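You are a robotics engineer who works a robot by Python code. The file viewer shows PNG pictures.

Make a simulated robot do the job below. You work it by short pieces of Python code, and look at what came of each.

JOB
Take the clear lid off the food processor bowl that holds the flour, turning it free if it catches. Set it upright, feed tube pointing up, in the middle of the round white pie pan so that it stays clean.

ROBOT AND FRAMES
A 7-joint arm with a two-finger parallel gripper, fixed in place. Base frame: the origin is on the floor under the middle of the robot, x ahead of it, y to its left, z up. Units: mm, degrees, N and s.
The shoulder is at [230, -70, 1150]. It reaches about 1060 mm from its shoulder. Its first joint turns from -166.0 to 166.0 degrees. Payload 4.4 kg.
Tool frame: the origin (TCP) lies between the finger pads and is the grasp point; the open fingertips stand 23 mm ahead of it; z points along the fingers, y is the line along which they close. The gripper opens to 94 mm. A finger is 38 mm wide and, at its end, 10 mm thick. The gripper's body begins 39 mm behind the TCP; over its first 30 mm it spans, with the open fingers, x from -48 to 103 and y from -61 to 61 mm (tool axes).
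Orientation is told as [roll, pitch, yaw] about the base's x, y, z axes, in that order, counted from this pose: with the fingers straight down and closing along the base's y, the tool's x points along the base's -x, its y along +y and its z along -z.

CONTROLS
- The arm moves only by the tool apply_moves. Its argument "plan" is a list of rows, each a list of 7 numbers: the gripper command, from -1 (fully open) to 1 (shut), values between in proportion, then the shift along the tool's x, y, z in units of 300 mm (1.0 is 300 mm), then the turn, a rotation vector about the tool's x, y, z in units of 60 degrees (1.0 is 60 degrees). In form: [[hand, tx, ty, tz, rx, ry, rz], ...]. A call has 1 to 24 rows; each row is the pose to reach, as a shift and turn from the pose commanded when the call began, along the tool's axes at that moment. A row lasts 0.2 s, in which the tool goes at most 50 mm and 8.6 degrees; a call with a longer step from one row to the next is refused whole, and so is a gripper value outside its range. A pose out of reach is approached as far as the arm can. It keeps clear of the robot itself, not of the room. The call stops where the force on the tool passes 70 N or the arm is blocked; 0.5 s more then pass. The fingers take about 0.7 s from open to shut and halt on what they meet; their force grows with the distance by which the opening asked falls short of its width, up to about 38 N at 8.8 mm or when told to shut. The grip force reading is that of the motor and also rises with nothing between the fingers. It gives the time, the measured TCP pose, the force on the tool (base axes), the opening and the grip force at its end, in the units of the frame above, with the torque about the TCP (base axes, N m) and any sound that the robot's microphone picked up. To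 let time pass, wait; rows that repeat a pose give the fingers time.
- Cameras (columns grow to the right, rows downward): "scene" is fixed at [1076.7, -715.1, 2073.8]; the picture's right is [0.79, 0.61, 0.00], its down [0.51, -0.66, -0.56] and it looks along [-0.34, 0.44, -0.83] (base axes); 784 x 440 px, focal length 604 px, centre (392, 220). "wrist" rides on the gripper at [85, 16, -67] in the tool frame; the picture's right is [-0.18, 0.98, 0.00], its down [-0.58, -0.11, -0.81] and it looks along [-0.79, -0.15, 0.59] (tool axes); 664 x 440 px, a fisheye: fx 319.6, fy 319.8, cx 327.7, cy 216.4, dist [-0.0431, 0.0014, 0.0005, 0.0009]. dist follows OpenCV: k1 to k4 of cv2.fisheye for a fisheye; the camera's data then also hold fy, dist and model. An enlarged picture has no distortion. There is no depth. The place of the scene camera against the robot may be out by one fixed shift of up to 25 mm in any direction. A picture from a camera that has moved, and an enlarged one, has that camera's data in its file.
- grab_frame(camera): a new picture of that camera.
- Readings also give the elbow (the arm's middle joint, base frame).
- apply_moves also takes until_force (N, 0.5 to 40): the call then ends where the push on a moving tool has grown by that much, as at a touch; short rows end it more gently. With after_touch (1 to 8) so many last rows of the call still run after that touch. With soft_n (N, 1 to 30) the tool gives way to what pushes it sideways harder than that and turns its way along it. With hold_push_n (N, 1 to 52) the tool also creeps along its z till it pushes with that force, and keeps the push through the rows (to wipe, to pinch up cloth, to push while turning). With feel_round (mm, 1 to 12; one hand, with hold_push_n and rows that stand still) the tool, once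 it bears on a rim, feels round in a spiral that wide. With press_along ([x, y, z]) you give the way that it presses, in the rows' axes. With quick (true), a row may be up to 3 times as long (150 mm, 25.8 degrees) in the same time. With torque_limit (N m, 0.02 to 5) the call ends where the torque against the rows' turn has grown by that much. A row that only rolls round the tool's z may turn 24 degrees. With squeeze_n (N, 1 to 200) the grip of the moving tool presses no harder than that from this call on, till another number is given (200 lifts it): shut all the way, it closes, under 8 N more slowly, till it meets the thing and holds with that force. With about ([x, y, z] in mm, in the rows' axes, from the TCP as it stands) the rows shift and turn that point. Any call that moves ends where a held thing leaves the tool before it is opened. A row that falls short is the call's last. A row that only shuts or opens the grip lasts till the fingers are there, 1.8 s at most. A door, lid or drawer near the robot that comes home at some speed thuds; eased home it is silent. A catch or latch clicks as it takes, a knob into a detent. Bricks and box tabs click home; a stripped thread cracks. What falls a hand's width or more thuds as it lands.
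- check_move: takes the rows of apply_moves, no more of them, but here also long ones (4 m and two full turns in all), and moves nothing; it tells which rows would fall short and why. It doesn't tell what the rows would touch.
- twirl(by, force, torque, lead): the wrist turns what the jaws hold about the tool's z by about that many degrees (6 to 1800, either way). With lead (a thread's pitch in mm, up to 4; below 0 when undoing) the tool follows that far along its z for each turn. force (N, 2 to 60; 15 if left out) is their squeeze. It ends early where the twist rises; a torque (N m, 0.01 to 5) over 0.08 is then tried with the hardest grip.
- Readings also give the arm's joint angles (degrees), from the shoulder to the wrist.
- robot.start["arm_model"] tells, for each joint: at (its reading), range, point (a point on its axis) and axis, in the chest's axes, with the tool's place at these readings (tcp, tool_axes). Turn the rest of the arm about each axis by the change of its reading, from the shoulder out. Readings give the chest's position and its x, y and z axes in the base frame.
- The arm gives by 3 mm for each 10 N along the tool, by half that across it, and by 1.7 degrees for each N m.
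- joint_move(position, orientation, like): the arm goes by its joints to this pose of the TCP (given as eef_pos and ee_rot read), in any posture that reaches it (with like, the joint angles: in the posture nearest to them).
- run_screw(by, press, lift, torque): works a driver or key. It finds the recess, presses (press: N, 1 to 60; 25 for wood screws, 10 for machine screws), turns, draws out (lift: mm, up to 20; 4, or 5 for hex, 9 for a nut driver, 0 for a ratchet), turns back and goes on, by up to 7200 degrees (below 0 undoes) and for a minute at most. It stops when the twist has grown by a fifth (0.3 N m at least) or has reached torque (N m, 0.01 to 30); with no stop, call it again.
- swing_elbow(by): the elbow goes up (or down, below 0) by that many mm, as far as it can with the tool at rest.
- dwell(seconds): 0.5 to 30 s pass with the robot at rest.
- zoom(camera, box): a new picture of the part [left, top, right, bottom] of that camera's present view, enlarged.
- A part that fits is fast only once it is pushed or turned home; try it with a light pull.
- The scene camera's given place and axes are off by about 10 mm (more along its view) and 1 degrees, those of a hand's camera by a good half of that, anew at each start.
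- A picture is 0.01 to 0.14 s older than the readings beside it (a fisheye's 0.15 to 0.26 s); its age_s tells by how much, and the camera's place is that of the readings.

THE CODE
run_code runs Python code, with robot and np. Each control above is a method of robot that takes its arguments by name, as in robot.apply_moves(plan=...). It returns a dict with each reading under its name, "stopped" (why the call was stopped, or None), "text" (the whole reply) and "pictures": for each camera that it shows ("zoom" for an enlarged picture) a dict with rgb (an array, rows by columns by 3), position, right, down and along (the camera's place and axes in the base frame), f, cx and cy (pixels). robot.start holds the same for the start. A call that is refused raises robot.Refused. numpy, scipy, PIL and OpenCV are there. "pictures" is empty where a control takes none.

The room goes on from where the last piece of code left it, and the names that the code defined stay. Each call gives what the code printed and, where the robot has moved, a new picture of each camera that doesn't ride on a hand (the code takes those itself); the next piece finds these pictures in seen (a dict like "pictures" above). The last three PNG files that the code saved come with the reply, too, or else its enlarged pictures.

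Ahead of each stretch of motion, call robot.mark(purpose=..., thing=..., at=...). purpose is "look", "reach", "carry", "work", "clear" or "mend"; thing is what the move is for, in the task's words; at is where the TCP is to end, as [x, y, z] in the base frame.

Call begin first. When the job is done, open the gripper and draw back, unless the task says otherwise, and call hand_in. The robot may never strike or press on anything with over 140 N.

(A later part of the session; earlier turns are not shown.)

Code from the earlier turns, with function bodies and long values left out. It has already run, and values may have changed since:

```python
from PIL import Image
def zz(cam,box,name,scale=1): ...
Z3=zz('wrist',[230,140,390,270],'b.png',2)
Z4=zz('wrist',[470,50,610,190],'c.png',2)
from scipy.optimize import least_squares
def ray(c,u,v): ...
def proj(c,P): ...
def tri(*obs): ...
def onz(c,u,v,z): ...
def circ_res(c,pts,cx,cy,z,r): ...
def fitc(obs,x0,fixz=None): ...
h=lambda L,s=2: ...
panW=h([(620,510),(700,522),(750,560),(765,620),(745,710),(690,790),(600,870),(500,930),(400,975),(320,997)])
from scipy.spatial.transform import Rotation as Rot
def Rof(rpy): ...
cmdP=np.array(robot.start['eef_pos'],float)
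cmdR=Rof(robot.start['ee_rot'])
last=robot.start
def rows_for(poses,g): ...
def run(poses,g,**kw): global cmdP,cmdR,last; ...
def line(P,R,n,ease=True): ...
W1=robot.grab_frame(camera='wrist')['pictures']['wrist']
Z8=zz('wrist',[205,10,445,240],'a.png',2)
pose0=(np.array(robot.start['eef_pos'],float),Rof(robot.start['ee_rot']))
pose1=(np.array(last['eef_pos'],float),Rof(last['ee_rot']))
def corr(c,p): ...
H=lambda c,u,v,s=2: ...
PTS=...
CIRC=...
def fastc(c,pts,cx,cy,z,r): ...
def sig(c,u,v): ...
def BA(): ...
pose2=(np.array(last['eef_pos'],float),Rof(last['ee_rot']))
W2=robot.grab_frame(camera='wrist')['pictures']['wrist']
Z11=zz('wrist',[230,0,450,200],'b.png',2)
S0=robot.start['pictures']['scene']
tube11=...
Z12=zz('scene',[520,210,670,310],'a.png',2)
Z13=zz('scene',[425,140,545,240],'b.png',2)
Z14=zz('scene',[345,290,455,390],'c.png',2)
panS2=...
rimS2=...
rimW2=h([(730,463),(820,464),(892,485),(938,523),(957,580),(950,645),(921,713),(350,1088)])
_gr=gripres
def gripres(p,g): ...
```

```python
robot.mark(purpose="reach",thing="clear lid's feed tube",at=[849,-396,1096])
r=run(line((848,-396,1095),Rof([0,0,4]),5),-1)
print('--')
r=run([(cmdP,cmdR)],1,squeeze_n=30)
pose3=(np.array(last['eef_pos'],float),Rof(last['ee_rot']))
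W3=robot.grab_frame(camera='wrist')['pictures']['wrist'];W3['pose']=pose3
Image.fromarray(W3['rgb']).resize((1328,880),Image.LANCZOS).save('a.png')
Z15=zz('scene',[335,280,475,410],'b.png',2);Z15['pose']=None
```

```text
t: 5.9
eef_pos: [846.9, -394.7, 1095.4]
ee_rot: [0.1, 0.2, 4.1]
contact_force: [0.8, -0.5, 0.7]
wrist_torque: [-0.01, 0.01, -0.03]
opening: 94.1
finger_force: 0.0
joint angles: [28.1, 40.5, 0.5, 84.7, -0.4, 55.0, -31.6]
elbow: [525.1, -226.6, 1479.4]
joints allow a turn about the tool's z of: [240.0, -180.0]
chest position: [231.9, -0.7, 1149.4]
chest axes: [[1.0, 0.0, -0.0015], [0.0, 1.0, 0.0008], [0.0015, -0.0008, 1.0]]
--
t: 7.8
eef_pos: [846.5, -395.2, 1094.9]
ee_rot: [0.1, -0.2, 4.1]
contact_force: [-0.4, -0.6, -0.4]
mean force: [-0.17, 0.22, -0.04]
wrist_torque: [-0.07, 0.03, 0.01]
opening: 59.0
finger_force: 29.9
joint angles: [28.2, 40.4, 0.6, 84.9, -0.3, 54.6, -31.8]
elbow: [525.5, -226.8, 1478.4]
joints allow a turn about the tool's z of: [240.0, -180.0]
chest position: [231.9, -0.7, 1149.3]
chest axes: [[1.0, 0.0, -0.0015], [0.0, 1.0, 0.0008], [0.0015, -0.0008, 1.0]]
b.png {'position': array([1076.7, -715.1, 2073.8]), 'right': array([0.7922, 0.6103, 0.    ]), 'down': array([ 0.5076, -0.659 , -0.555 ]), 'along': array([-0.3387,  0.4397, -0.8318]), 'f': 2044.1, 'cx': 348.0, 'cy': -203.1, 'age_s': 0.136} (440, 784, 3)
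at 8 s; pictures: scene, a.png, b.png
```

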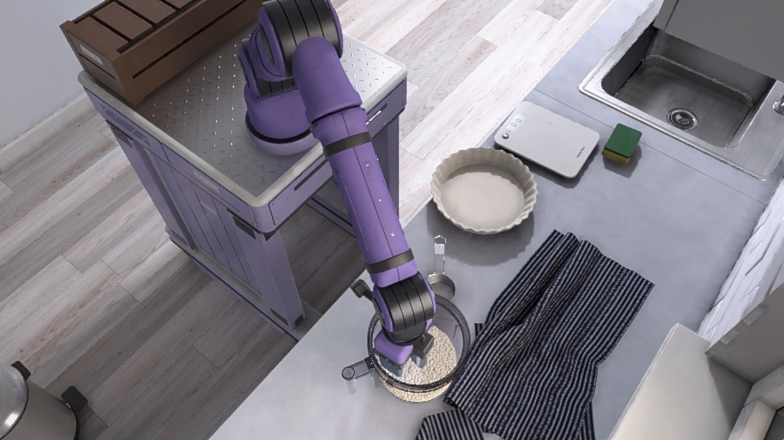

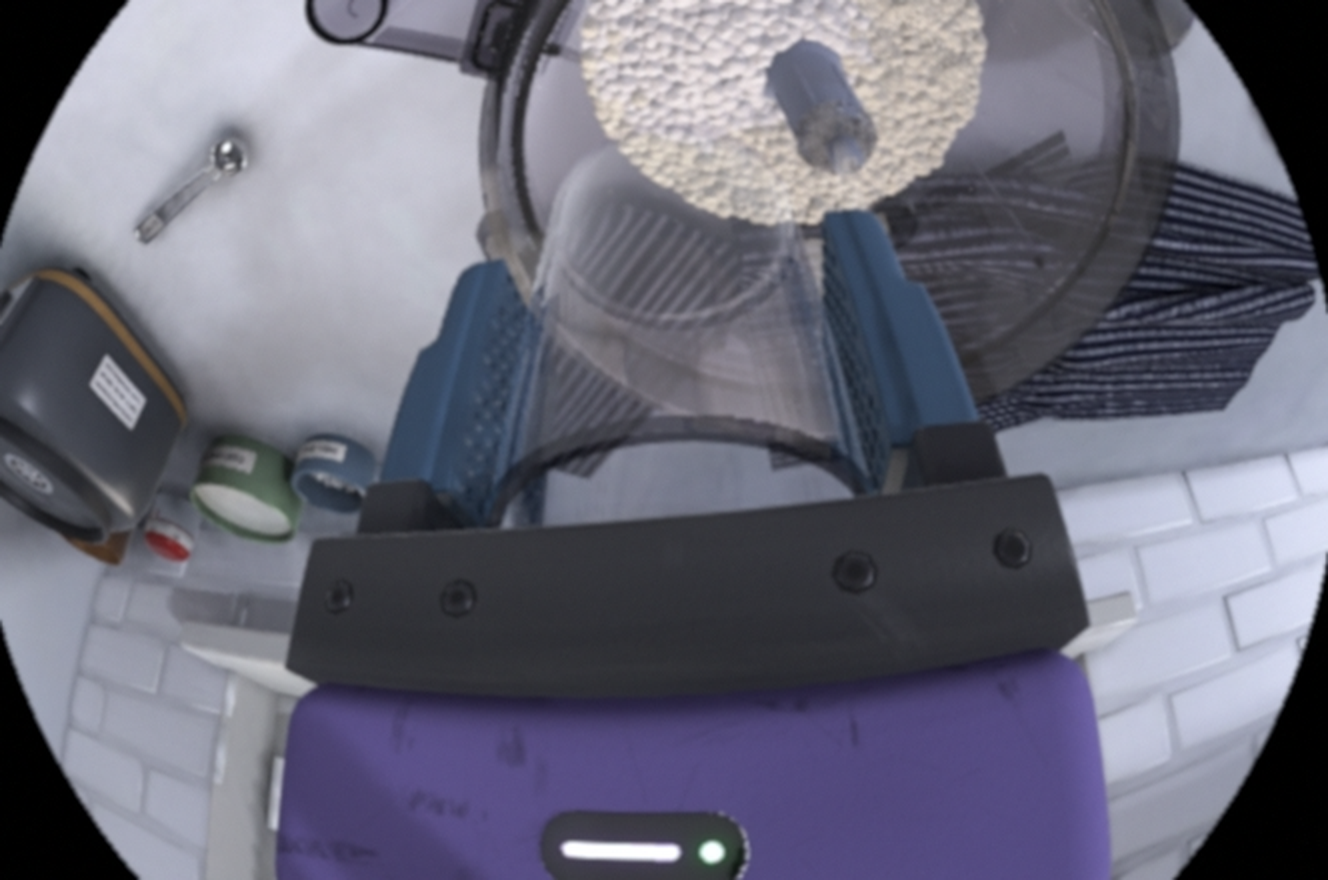

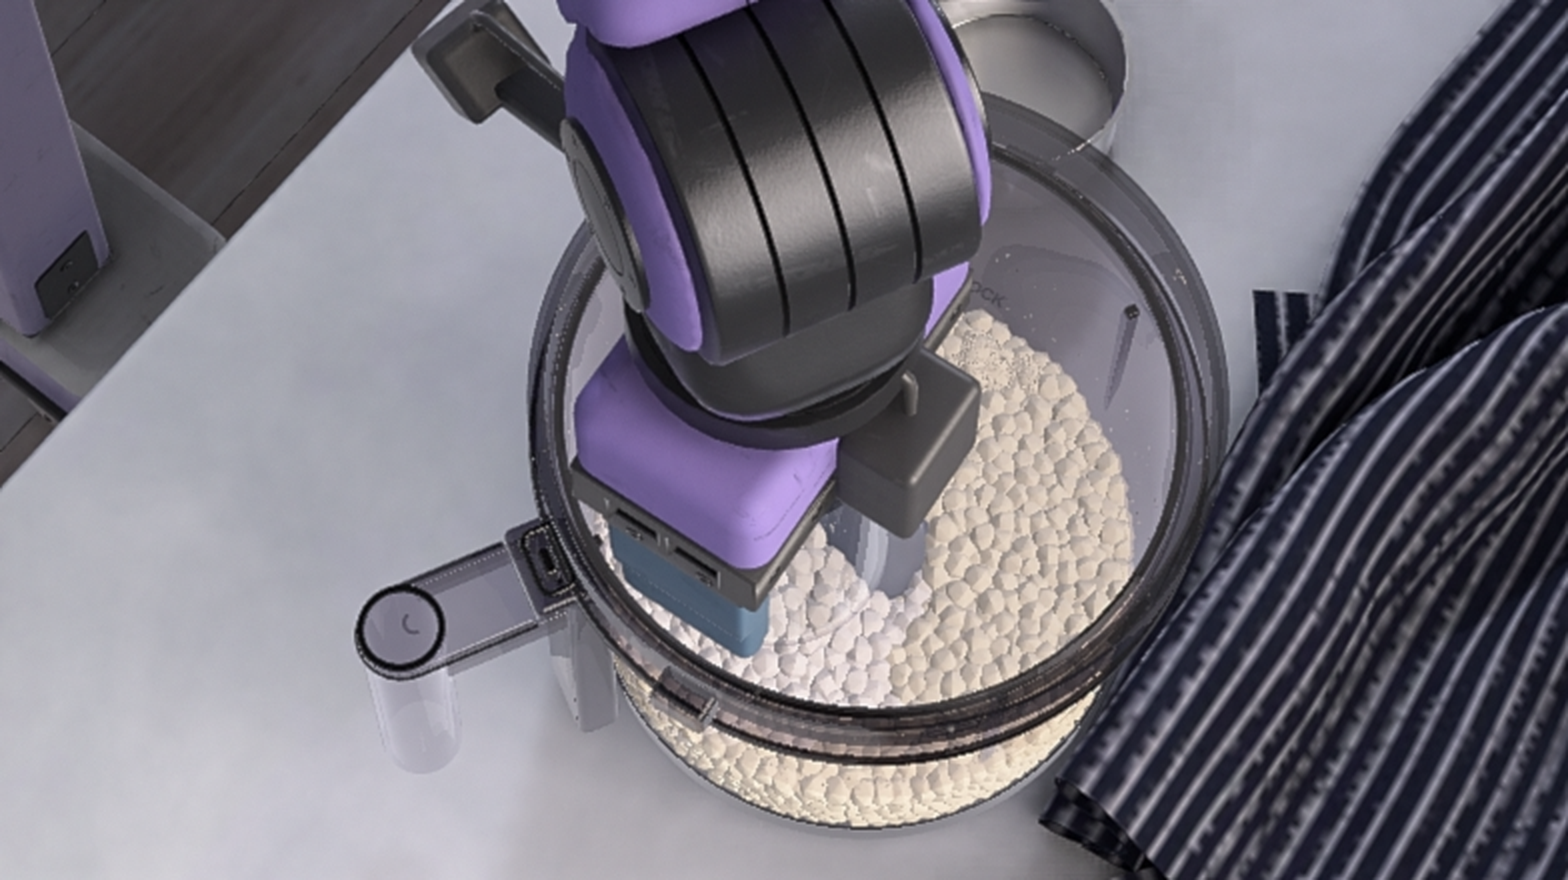

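```python
robot.mark(purpose="work",thing="clear lid",at=[848,-396,1111])
P0=cmdP.copy()
poses=[(P0+[0,0,d],cmdR) for d in (1.5,3,4.5,6,8,10,12,14,16)]
r=run(poses,1,until_force=4)
W4=robot.grab_frame(camera='wrist')['pictures']['wrist']
Image.fromarray(W4['rgb']).resize((1328,880),Image.LANCZOS).save('a.png')
Z16=zz('scene',[335,280,475,410],'b.png',2);Z16['pose']=None
```

```text
t: 10.0
eef_pos: [848.6, -395.8, 1110.9]
ee_rot: [0.1, -0.2, 4.1]
contact_force: [-0.3, -0.3, -2.3]
wrist_torque: [-0.07, -0.03, 0.02]
opening: 59.0
finger_force: 29.8
joint angles: [28.2, 39.4, 0.6, 84.1, -0.3, 56.4, -31.8]
elbow: [517.0, -224.9, 1484.2]
joints allow a turn about the tool's z of: [240.0, -180.0]
chest position: [231.9, -0.7, 1149.3]
chest axes: [[1.0, 0.0, -0.0015], [0.0, 1.0, 0.0008], [0.0015, -0.0008, 1.0]]
b.png {'position': array([1076.7, -715.1, 2073.8]), 'right': array([0.7922, 0.6103, 0.    ]), 'down': array([ 0.5076, -0.659 , -0.555 ]), 'along': array([-0.3387,  0.4397, -0.8318]), 'f': 2044.1, 'cx': 348.0, 'cy': -203.1, 'age_s': 0.121} (440, 784, 3)
at 10 s; pictures: scene, a.png, b.png
```

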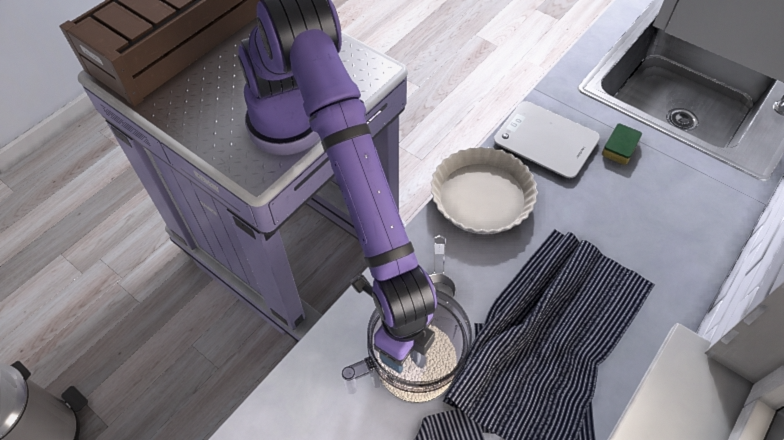

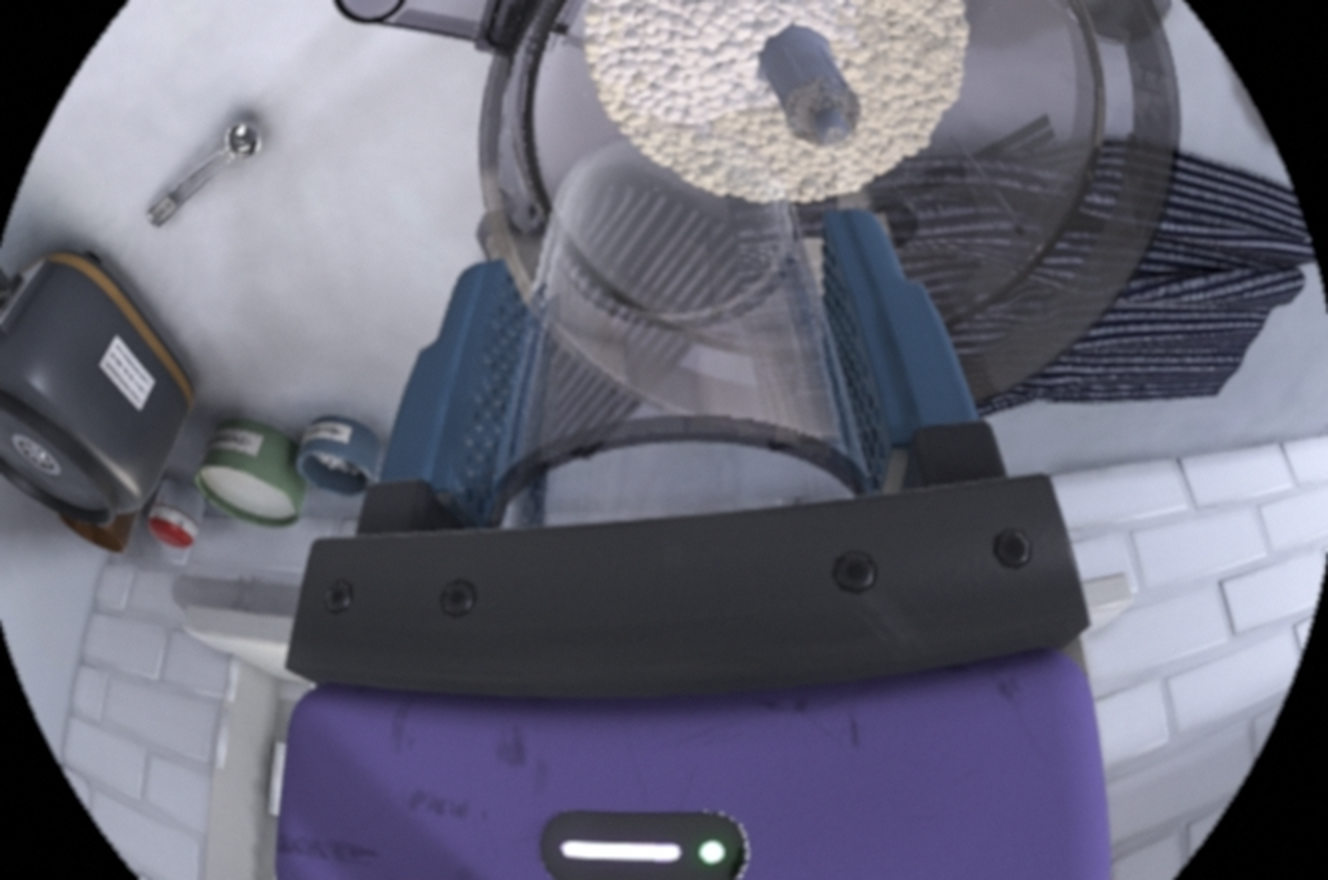

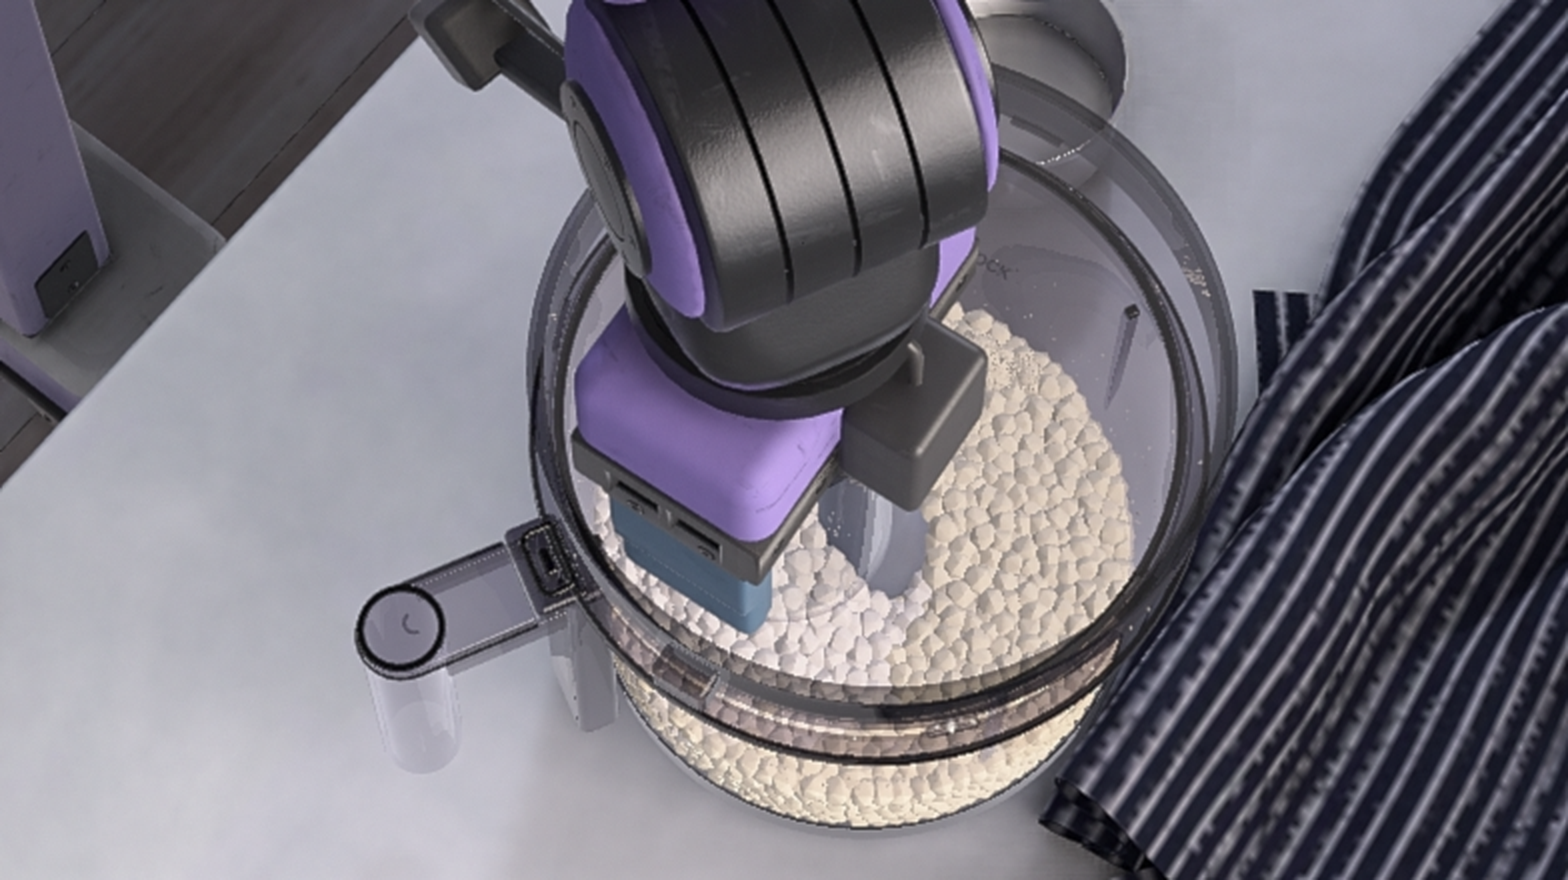

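```python
from scipy.interpolate import PchipInterpolator
robot.mark(purpose="carry",thing="clear lid",at=[723,26,985])
r=run([(P0+[0,0,d],cmdR) for d in (20,25,30)],1,until_force=4)
if not r['stopped'] and r['contact_force'][2]>-4:
    wp=np.array([cmdP,[848,-395,1143],[840,-368,1160],[815,-285,1163],[782,-172,1148],[745,-48,1095],[723,26,1052]],float)
    s=np.r_[0,np.cumsum(np.linalg.norm(np.diff(wp,axis=0),axis=1))]
    f=PchipInterpolator(s,wp);n=18
    poses=[(f(s[-1]*(0.5-0.5*np.cos(np.pi*i/n))),cmdR) for i in range(1,n+1)]
    print('--');r=run(poses,1)
pose5=(np.array(last['eef_pos'],float),Rof(last['ee_rot']))
W5=robot.grab_frame(camera='wrist')['pictures']['wrist'];W5['pose']=pose5
Image.fromarray(W5['rgb']).resize((1328,880),Image.LANCZOS).save('a.png')
Z17=zz('scene',[425,120,545,240],'b.png',2);Z17['pose']=None
```

```text
t: 11.1
eef_pos: [848.0, -396.6, 1126.1]
ee_rot: [0.1, -0.2, 4.1]
contact_force: [0.6, 0.0, -1.9]
wrist_torque: [-0.09, 0.03, 0.01]
opening: 59.0
finger_force: 29.4
joint angles: [28.2, 38.5, 0.6, 83.5, -0.3, 57.8, -31.8]
elbow: [514.7, -222.5, 1486.4]
joints allow a turn about the tool's z of: [240.0, -180.0]
chest position: [231.8, -0.7, 1149.4]
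chest axes: [[1.0, 0.0, -0.0015], [0.0, 1.0, 0.0008], [0.0015, -0.0008, 1.0]]
--
t: 15.4
eef_pos: [721.7, 25.6, 1052.7]
ee_rot: [0.1, -0.1, 4.3]
contact_force: [-0.5, 0.3, -2.2]
wrist_torque: [-0.05, 0.0, 0.0]
opening: 59.0
finger_force: 29.7
joint angles: [-7.2, 25.3, 4.6, 121.5, -3.5, 33.2, 10.2]
elbow: [465.7, -36.5, 1554.7]
joints allow a turn about the tool's z of: [220.0, -240.0]
chest position: [231.7, 0.1, 1149.8]
chest axes: [[1.0, 0.0001, -0.0014], [-0.0001, 1.0, 0.0001], [0.0014, -0.0001, 1.0]]
b.png {'position': array([1076.7, -715.1, 2073.8]), 'right': array([0.7922, 0.6103, 0.    ]), 'down': array([ 0.5076, -0.659 , -0.555 ]), 'along': array([-0.3387,  0.4397, -0.8318]), 'f': 2214.4, 'cx': 51.0, 'cy': 366.7, 'age_s': 0.125} (440, 784, 3)
at 15 s; pictures: scene, a.png, b.png
```

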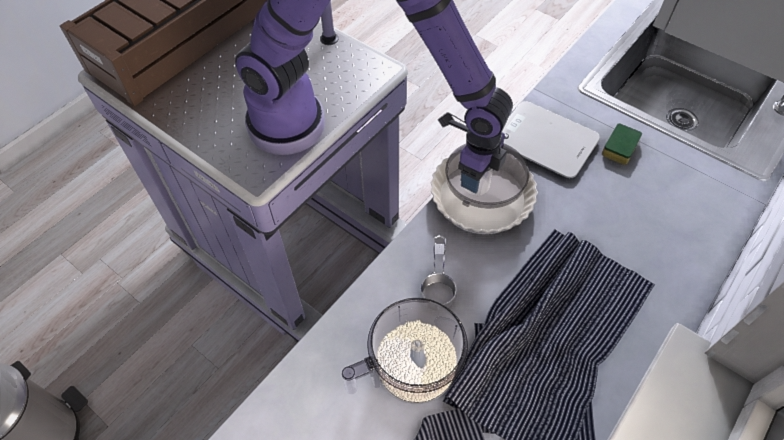

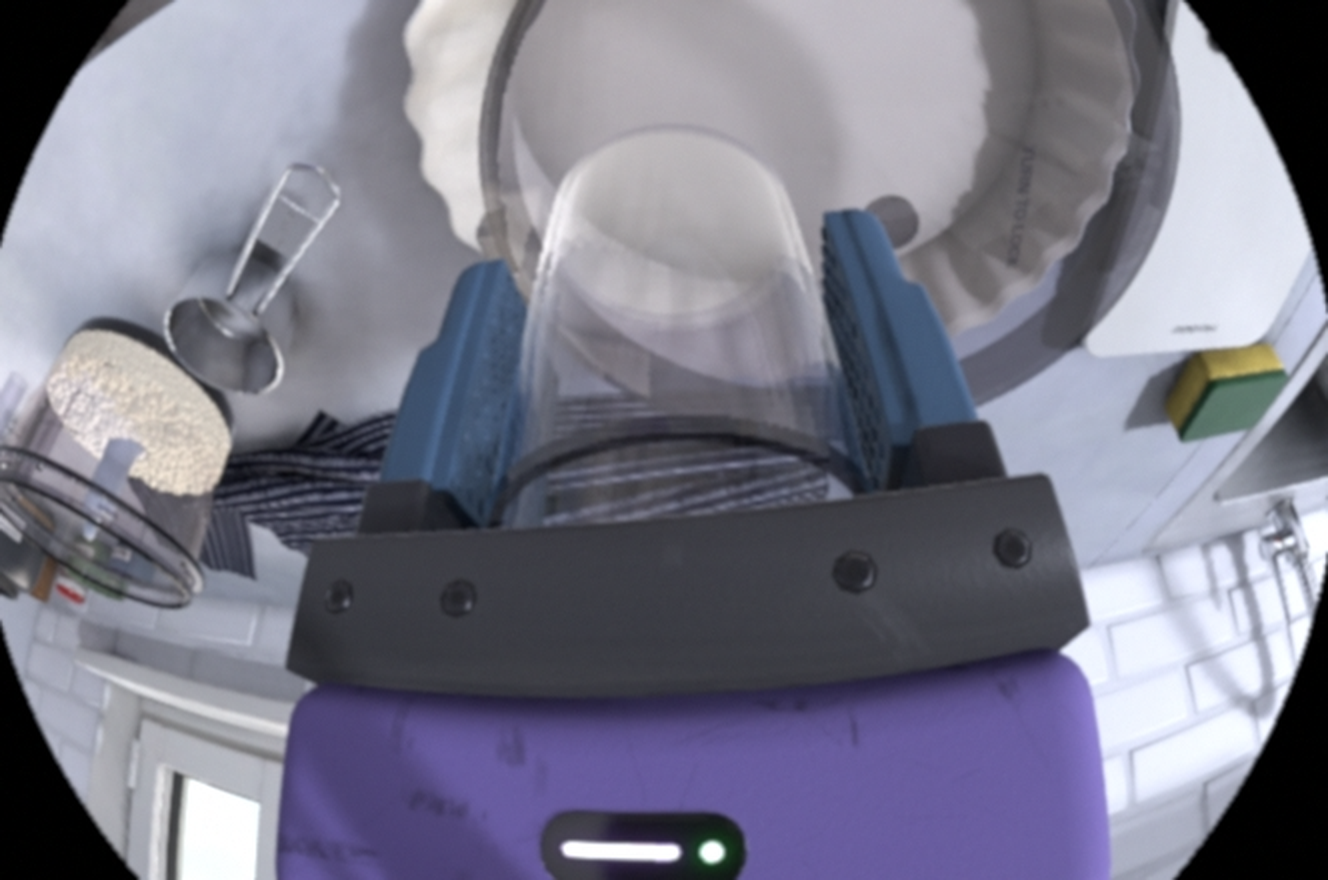

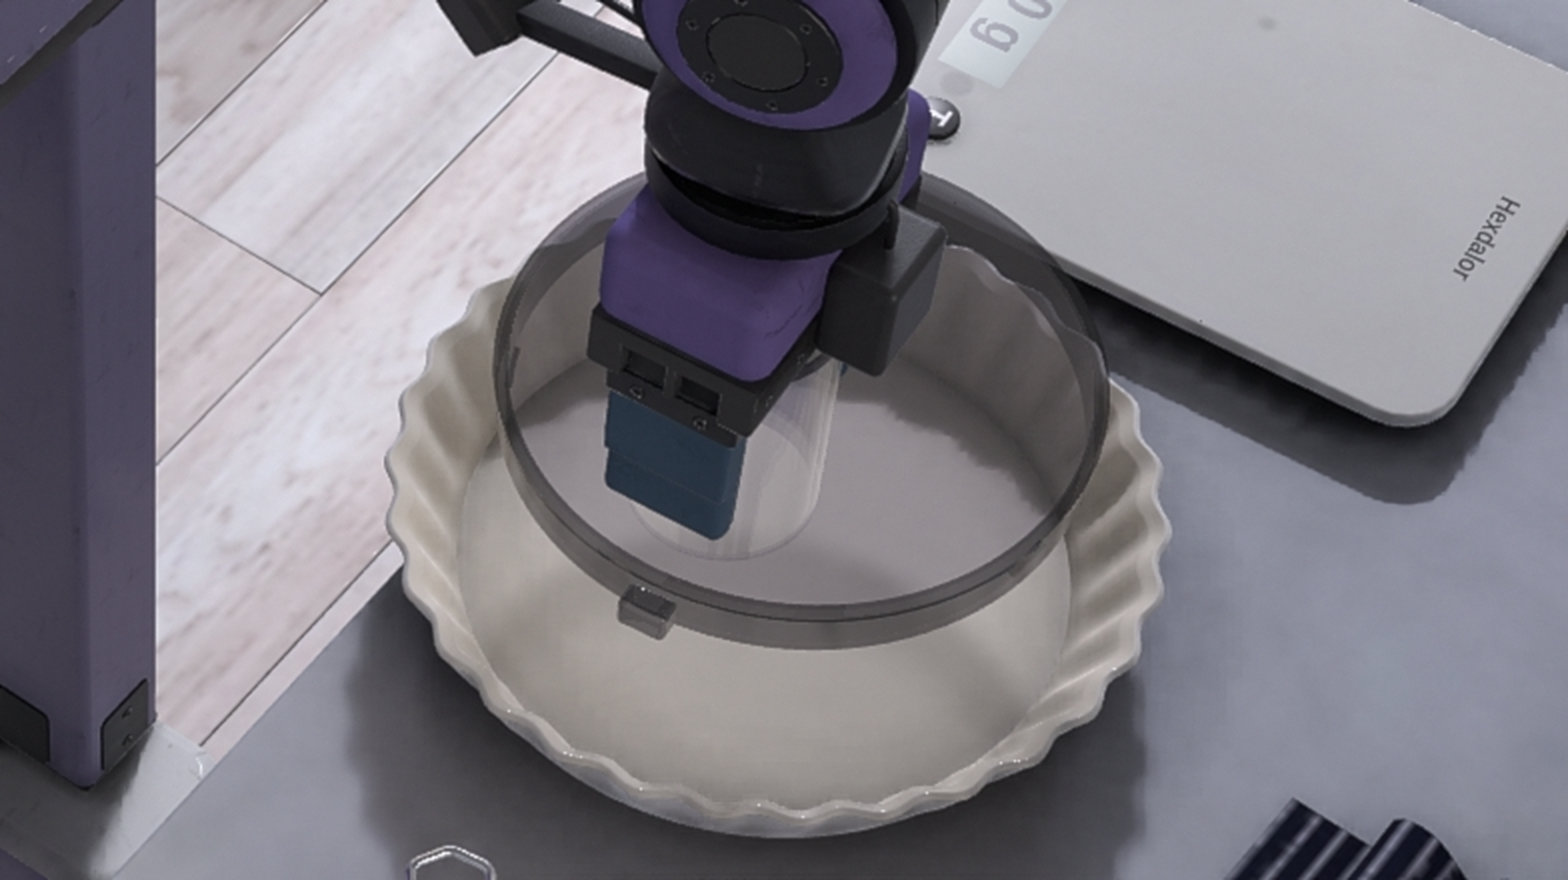

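```python
Z18=zz('wrist',[190,0,400,210],'a.png',2);Z18['pose']=pose5
Z19=zz('wrist',[400,0,610,210],'b.png',2);Z19['pose']=pose5
Image.fromarray(W5['rgb'][0:230,180:620]).resize((1760,920),Image.BICUBIC).save('c.png')
```

```text
a.png {'position': array([ 635.2,   35.4, 1121.1]), 'right': array([0.1127, 0.9937, 0.0019]), 'down': array([ 0.5874, -0.0682,  0.8065]), 'along': array([ 0.8015, -0.0898, -0.5912]), 'f': 742.7, 'cx': 442.7, 'cy': 678.8, 'age_s': 0.237} (664, 664, 3)
b.png {'position': array([ 635.2,   35.4, 1121.1]), 'right': array([0.1127, 0.9937, 0.0019]), 'down': array([ 0.5874, -0.0682,  0.8065]), 'along': array([ 0.8015, -0.0898, -0.5912]), 'f': 312.6, 'cx': -6.6, 'cy': 670.3, 'age_s': 0.237} (664, 664, 3)
at 15 s; pictures: a.png, b.png, c.png
```

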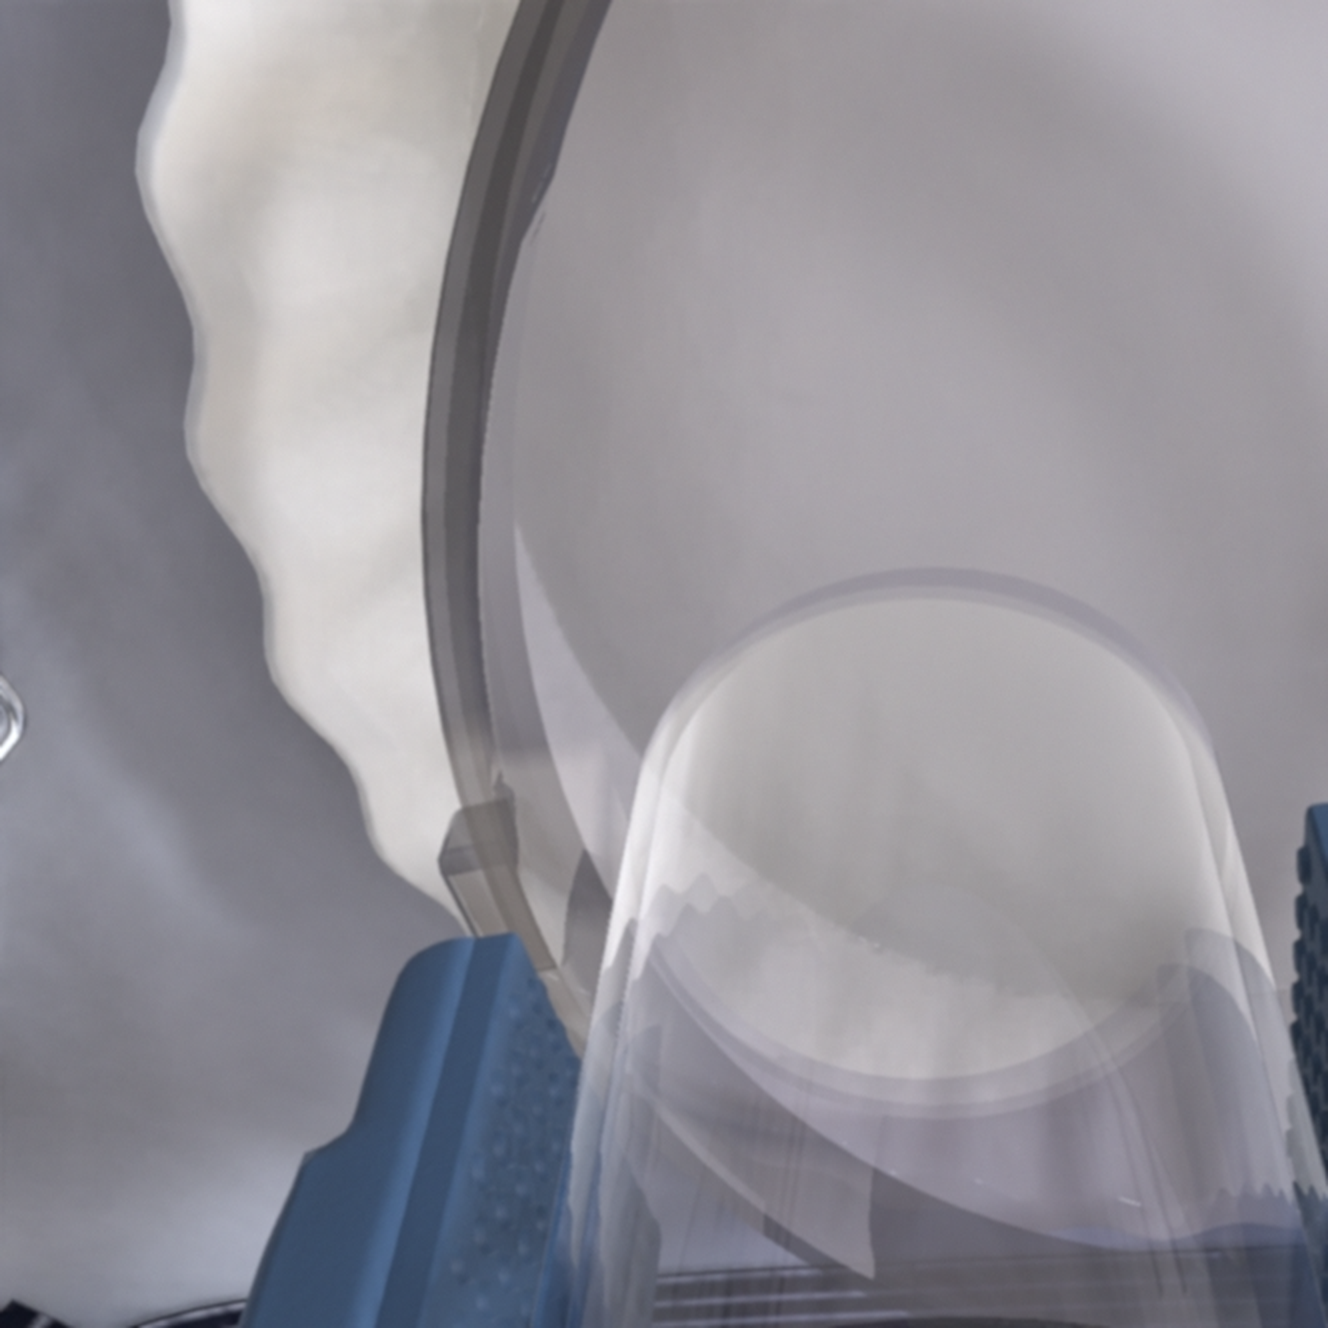

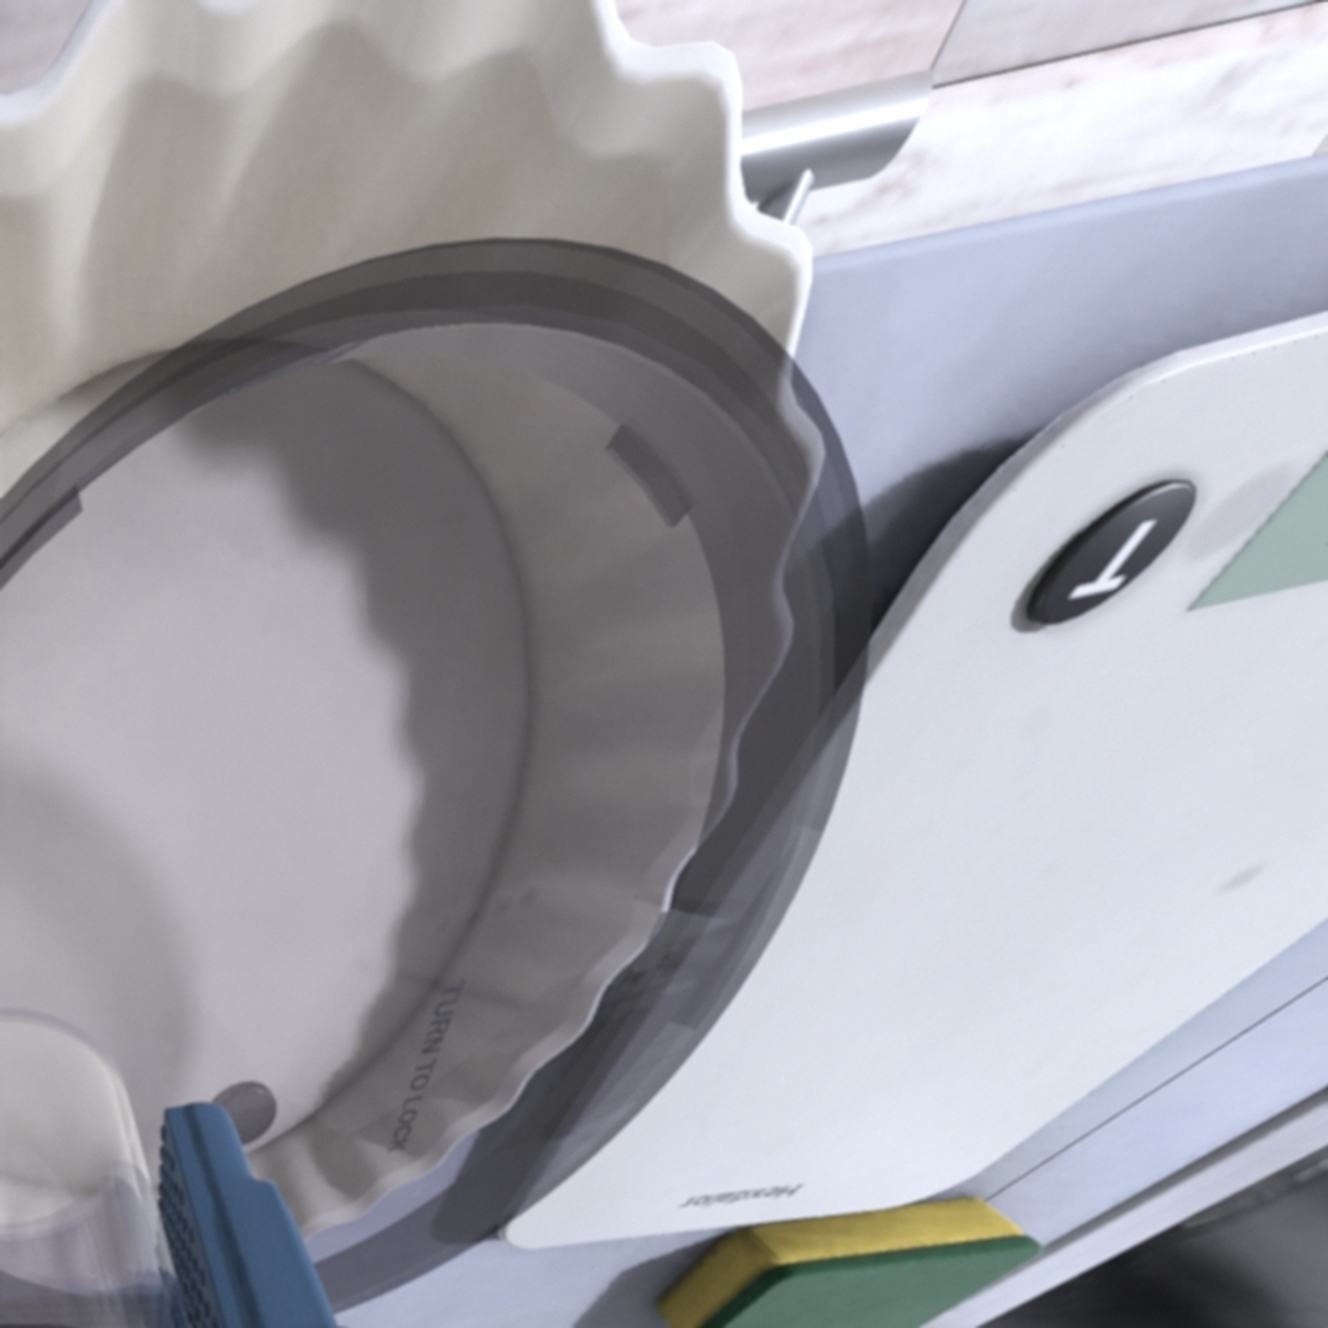

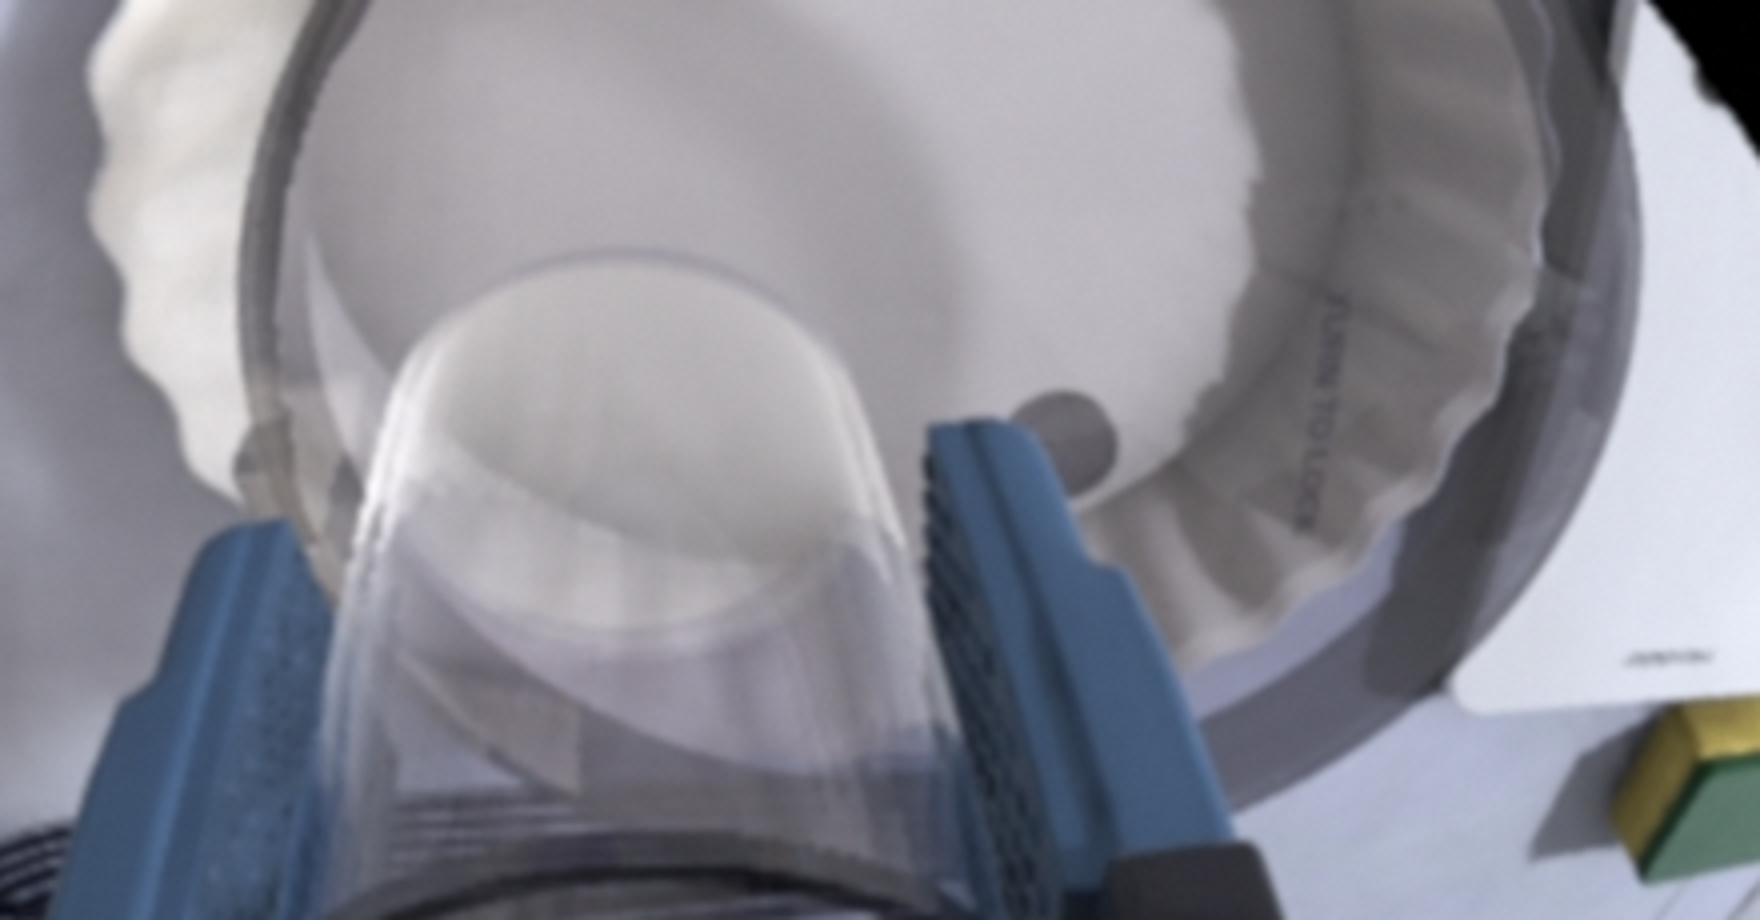

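```python
CIRC['panfloor'][0].extend([(Z19,h([(100,378),(350,362),(430,410),(500,520),(530,680),(518,810),(480,915),(400,1035),(310,1118)])),(Z18,h([(517,540),(530,680),(560,800),(600,890)]))])
CIRC['panrim'][0].extend([(Z18,h([(135,165),(186,450),(273,680),(378,855)])),(Z19,h([(730,48),(808,242),(823,450),(793,630),(735,795),(657,935),(585,1030)]))])
PTS['T'].append(H(Z19,1113,553));PTS['T'].append(H(Z17,940,117))
PTS['disp']=[H(Z19,1187,610),H(Z17,1000,88),H(Z4,1236,579)]
PTS['disp'][1]=H(Z17,938,57)
PTS['spot']=[H(Z19,1243,878),H(Z17,1268,23)]
PTS['r']=[H(Z19,684,1203),H(Z17,1461,276),H(Z4,900,978)]
PTS['Hh']=[H(Z19,791,1190),H(Z17,1510,205),H(Z4,1010,960)]
CIRC['lidbot']=([(Z17,h([(560,555),(700,637),(810,650),(900,641),(980,612),(1040,568)]))],[720,72,975,94])
CIRC['lidtop']=([(Z17,h([(600,196),(540,250),(505,310),(960,187),(1030,232),(1080,295),(810,621),(720,612),(900,613),(970,588),(600,557)])),(Z19,h([(100,405),(300,285),(510,238),(700,283),(830,425),(871,600),(845,770),(780,925),(680,1070),(560,1190),(400,1290)])),(Z18,h([(520,0),(462,190),(430,370),(422,520),(435,690)]))],[720,72,995,94])
lb=CIRC.pop('lidbot')
camp,res=BA()
cs=corr(Z17,camp)
for z in (970,975,980): print(z,fitc([(cs,lb[0][0][1])],[720,72,z,94],fixz=z))
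cw=corr(Z19,camp)
print('hub',[onz(cw,245/2,1112/2,z).round(1) for z in (998,1003)])
print('tab',[onz(cs,640/2,628/2,z).round(1) for z in (975,980,985)])
```

```text
cam [ 17.8   11.12 -14.79   0.36  -1.58  -0.41   5.37  -2.92  -3.58  -0.17
  -0.27  -0.06] grip [ 27.6  22.2  40.4 -46.   10.2 -62.4 -26.9  22.2] rms 2.5 30.3
hub [ 844.  -347.  1047.3]
il [ 799.  -432.7 1016. ]
handle [ 779.1 -470.  1010.9]
T [663.3 246.  931.6]
rib1 [ 772.  -313.7 1017.4]
rib2 [ 880.1 -277.9 1015.3]
rib3 [ 806.5 -420.6 1015.1]
m6 [ 778.6 -296.7  990.8]
m4 [ 779.3 -297.8  966.7]
m2 [ 781.  -298.8  940.2]
spin [ 844.2 -349.5 1019.3]
tow [ 882.4 -203.   904.2]
tow2 [1194.6 -496.2  883.8]
tow3 [1175.7 -347.5  902.4]
tow4 [1195.5 -258.1  899.7]
tow5 [894.1  96.9 908.6]
tow6 [1133.3  109.3  903.8]
disp [666.6 237.2 958.3]
spot [729.4 353.4 929.1]
r [836.2 295.5 927.6]
Hh [833.7 332.9 927.6]
tube [ 848.9 -395.9 1119.7   30.5] [0.6 0.2 1.7 0.2]
base [ 842.4 -349.1  911.7   80.4] [1.  0.7 2.2 0.7]
panfloor [717.8  64.6 919.7  98.2] [1.  0.8 2.  0.4]
panrim [717.1  67.9 950.1 122.5] [1.1 0.5 1.9 0.6]
skirt [ 843.3 -348.8 1017.4   93.8] [0.8 0.5 1.9 0.5]
lidtop [ 714.5   75.2 1000.8   92.8] [0.8 0.3 1.6 0.4]
970 (array([  706.8,    87.3, -2671.3,    95.7]), np.float64(0.67))
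975 (array([ 708.5,   83.6, -242.7,   95.2]), np.float64(0.67))
980 (array([710.3,  80. , 980. ,  94.8]), np.float64(0.67))
hub [array([721.2,  80.7, 998. ]), array([ 717.6,   78.8, 1003. ])]
tab [array([721.5, -16.2, 975. ]), array([723.2, -19.3, 980. ]), array([724.9, -22.5, 985. ])]
at 15 s; pictures: none, as the robot has not moved
```

```python
PTS['disp'][1]=H(Z17,1000,88)
CIRC['lidbot']=lb
POSES=[pose0,pose1,pose2,pose3,pose5]
def corr(c,p):
    d={k:v for k,v in c.items()}
    A=np.stack([c['right'],c['down'],c['along']],1)
    if c['pose'] is None: t=p[0:3]; rv=p[3:6]; d['f']=c['f']*(1+p[12])
    else:
        i=[k for k,q in enumerate(POSES) if q is c['pose']][0]; e=p[14+6*i:20+6*i]
        t=c['pose'][1]@p[6:9]+e[:3]; rv=p[9:12]+e[3:]; d['f']=c['f']*(1+p[13])
        if 'fy' in c: d['fy']=c['fy']*(1+p[13])
    A=A@Rot.from_rotvec(rv,degrees=True).as_matrix()
    d['position']=np.array(c['position'])+t; d['right'],d['down'],d['along']=A.T
    return d
def BA(fs=0.005,quiet=False):
    names=list(PTS);cn=list(CIRC);NP=14+6*len(POSES)
    x0=np.concatenate([np.zeros(NP),[30,20,42,-42,11,-61,-25,16]]+[tri(*PTS[n])[0] for n in names]+[CIRC[n][1] for n in cn]).astype(float)
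    pr=np.array([15,15,15,.8,.8,.8,4,4,4,.5,.5,.5,fs,fs]+[1,1,1,.15,.15,.15]*len(POSES))
    def f(x,rep=False):
        p=x[:NP];G={'prior':list(p/pr),'grip':gripres(p,x[NP:NP+8])};k=NP+8
        cache={}
        def cc(c):
            if id(c) not in cache: cache[id(c)]=corr(c,p)
            return cache[id(c)]
        for n in names:
            G[n]=[]
            for c,u,v in PTS[n]: G[n].extend((proj(cc(c),x[k:k+3])[0]-[u,v])/sig(c,u,v))
            k+=3
        C={}
        for n in cn:
            for j,(c,pts) in enumerate(CIRC[n][0]): G[n+str(j)]=list(np.array(fastc(cc(c),pts,*x[k:k+4]))*(0.5 if n=='panrim' else 1))
            C[n]=x[k:k+4];k+=4
        G['conc']=list((C['panfloor'][:2]-C['panrim'][:2])/.5)+list((C['lidtop'][:2]-C['lidbot'][:2])/.5)
        if rep: print({n:round(float(np.abs(v).max()),1) for n,v in G.items()})
        return np.concatenate(list(G.values()))
    s=least_squares(f,x0,loss='soft_l1',x_scale='jac');x=s.x;f(x,True)
    sd=np.sqrt(np.diag(np.linalg.inv(s.jac.T@s.jac)))
    print('cam',x[:14].round(3),x[14:NP].reshape(-1,6).round(2),'grip',x[NP:NP+8].round(1),'rms',np.sqrt((s.fun**2).mean()).round(2));k=NP+8;res={}
    for n in names:
        if not quiet: print(n,x[k:k+3].round(1))
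        res[n]=x[k:k+3];k+=3
    for n in cn: print(n,x[k:k+4].round(1),sd[k:k+4].round(1));res[n]=x[k:k+4];k+=4
    return x[:NP],res
np.set_printoptions(suppress=True)
camp,res=BA()
```

```text
{'prior': 3.2, 'grip': 1.4, 'hub': 0.6, 'il': 0.8, 'handle': 0.4, 'T': 1.8, 'rib1': 0.1, 'rib2': 0.9, 'rib3': 0.5, 'm6': 0.3, 'm4': 0.0, 'm2': 0.6, 'spin': 0.6, 'tow': 0.1, 'tow2': 0.0, 'tow3': 0.1, 'tow4': 0.0, 'tow5': 0.8, 'tow6': 1.0, 'disp': 0.3, 'spot': 0.4, 'r': 1.4, 'Hh': 1.0, 'tube0': 0.7, 'tube1': 1.5, 'tube2': 3.0, 'base0': 0.7, 'base1': 1.1, 'base2': 0.9, 'panfloor0': 1.5, 'panfloor1': 1.8, 'panfloor2': 4.1, 'panfloor3': 33.9, 'panrim0': 0.7, 'panrim1': 0.8, 'panrim2': 0.9, 'panrim3': 0.4, 'skirt0': 2.0, 'skirt1': 1.4, 'skirt2': 1.5, 'lidtop0': 2.1, 'lidtop1': 2.4, 'lidtop2': 0.6, 'lidbot0': 1.3, 'conc': 3.9}
cam [ 15.771   9.912 -17.678   0.528  -1.536  -0.396   4.029  -3.456  -4.137
   0.876  -0.02   -0.138   0.004  -0.   ] [[-0.04 -0.8   0.81 -0.49 -0.02 -0.03]
 [ 2.86 -0.1   0.71 -0.01 -0.05 -0.13]
 [-0.77  1.75 -0.93  0.13 -0.02  0.07]
 [ 0.   -0.   -0.   -0.   -0.   -0.  ]
 [-0.59 -0.38 -0.37  0.12  0.11  0.06]] grip [ 25.1  21.6  39.6 -46.7  10.  -63.5 -33.6  19.7] rms 2.31
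hub [ 840.  -345.2 1047.3]
il [ 796.4 -430.7 1017. ]
handle [ 777.  -467.7 1013.4]
T [659.2 248.1 930.4]
rib1 [ 768.5 -311.9 1017. ]
rib2 [ 875.8 -276.8 1015.5]
rib3 [ 802.7 -418.2 1016.6]
m6 [ 774.9 -294.9  990.3]
m4 [ 775.6 -296.   966.3]
m2 [ 777.9 -297.6  940.7]
spin [ 839.2 -347.6 1020.4]
tow [ 878.1 -201.6  903.4]
tow2 [1157.9 -484.   900.1]
tow3 [1153.1 -344.7  907.9]
tow4 [1175.  -257.9  902.9]
tow5 [889.1  99.4 906.4]
tow6 [1128.3  114.6  896.6]
disp [669.1 273.7 929.1]
spot [724.9 355.4 928.1]
r [831.8 297.3 925.3]
Hh [829.3 334.7 925.4]
tube [ 845.2 -393.7 1120.5   29.7] [0.8 0.6 1.7 0.2]
base [ 838.7 -347.4  908.8   78.8] [1.5 1.1 2.5 0.8]
panfloor [713.8  66.9 918.   97.6] [1.9 1.6 2.5 0.4]
panrim [713.5  68.9 949.9 122.1] [1.9 1.5 2.2 0.6]
skirt [ 840.9 -347.2 1014.4   91.7] [1.1 0.8 2.1 0.6]
lidtop [ 711.6   75.4 1001.3   92. ] [1.7 1.3 2.  0.5]
lidbot [711.2  75.2 985.4  91.7] [1.8 1.4 4.1 2.1]
at 15 s; pictures: none, as the robot has not moved
```

```python
CIRC['panfloor'][0].pop()
CIRC['lidbotin']=([(Z18,h([(517,540),(530,680),(560,800),(600,890)])),(Z19,h([(560,385),(700,530),(724,680),(712,790)]))],[720,72,980,90])
lbi=CIRC.pop('lidbotin')
camp,res=BA(quiet=True)
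print('offset pan-lid',(res['panfloor'][:2]+res['panrim'][:2])/2-res['lidtop'][:2])
for z in (975,980,985): print(z,fitc([(corr(c,camp),p) for c,p in lbi[0]],[720,72,z,90],fixz=z))
cs=corr(Z17,camp)
for z in (980,985): 
    print('tab',[ (onz(cs,u/2,v/2,z)[:2]-res['lidtop'][:2]).round(1) for u,v in ((617,620),(661,639))])
```

```text
{'prior': 2.8, 'grip': 1.3, 'hub': 0.7, 'il': 0.8, 'handle': 0.4, 'T': 1.6, 'rib1': 0.0, 'rib2': 0.9, 'rib3': 0.5, 'm6': 0.2, 'm4': 0.1, 'm2': 0.6, 'spin': 0.4, 'tow': 0.1, 'tow2': 0.0, 'tow3': 0.1, 'tow4': 0.0, 'tow5': 0.7, 'tow6': 0.9, 'disp': 0.4, 'spot': 0.3, 'r': 1.6, 'Hh': 1.2, 'tube0': 0.7, 'tube1': 1.5, 'tube2': 3.0, 'base0': 0.7, 'base1': 1.2, 'base2': 0.9, 'panfloor0': 1.5, 'panfloor1': 1.3, 'panfloor2': 1.7, 'panrim0': 0.6, 'panrim1': 0.9, 'panrim2': 0.4, 'panrim3': 0.4, 'skirt0': 2.0, 'skirt1': 1.5, 'skirt2': 1.5, 'lidtop0': 2.1, 'lidtop1': 2.3, 'lidtop2': 0.4, 'lidbot0': 1.2, 'conc': 0.8}
cam [ 13.263  11.431 -16.019   0.339  -1.483  -0.417   3.589  -3.352  -4.239
   0.897  -0.088  -0.298   0.003   0.   ] [[-0.03 -0.62  0.83 -0.42 -0.02 -0.02]
 [ 2.59 -0.18  0.59  0.   -0.03 -0.05]
 [-1.01  1.67 -1.18  0.11 -0.02  0.12]
 [-0.    0.    0.   -0.   -0.   -0.  ]
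 [-0.42 -0.39 -0.21  0.11  0.06 -0.05]] grip [ 24.9  21.6  39.6 -46.6  10.  -63.8 -34.1  19.7] rms 0.73
tube [ 845.4 -393.9 1120.3   29.7] [0.8 0.6 1.7 0.2]
base [ 839.2 -347.8  907.8   79. ] [1.4 1.  2.5 0.8]
panfloor [714.   68.6 914.   97.3] [1.9 1.5 2.3 0.4]
panrim [714.   68.4 948.8 122.6] [1.9 1.4 2.2 0.6]
skirt [ 841.3 -347.5 1013.7   91.8] [1.  0.8 2.1 0.6]
lidtop [ 712.2   75.  1000.8   92.2] [1.6 1.3 2.  0.4]
lidbot [711.8  74.9 984.9  91.9] [1.7 1.4 4.1 2. ]
offset pan-lid [ 1.81609627 -6.51849621]
975 (array([716.2,  76.9, 975. ,  92.2]), np.float64(0.88))
980 (array([713.4,  75.4, 975.9,  89.2]), np.float64(0.85))
985 (array([ 710.6,   73.9, 1024.4,   86.1]), np.float64(0.82))
tab [array([  1.6, -96.1]), array([ 15.8, -93.7])]
tab [array([  3.3, -99.3]), array([ 17.5, -96.9])]
at 15 s; pictures: none, as the robot has not moved
```

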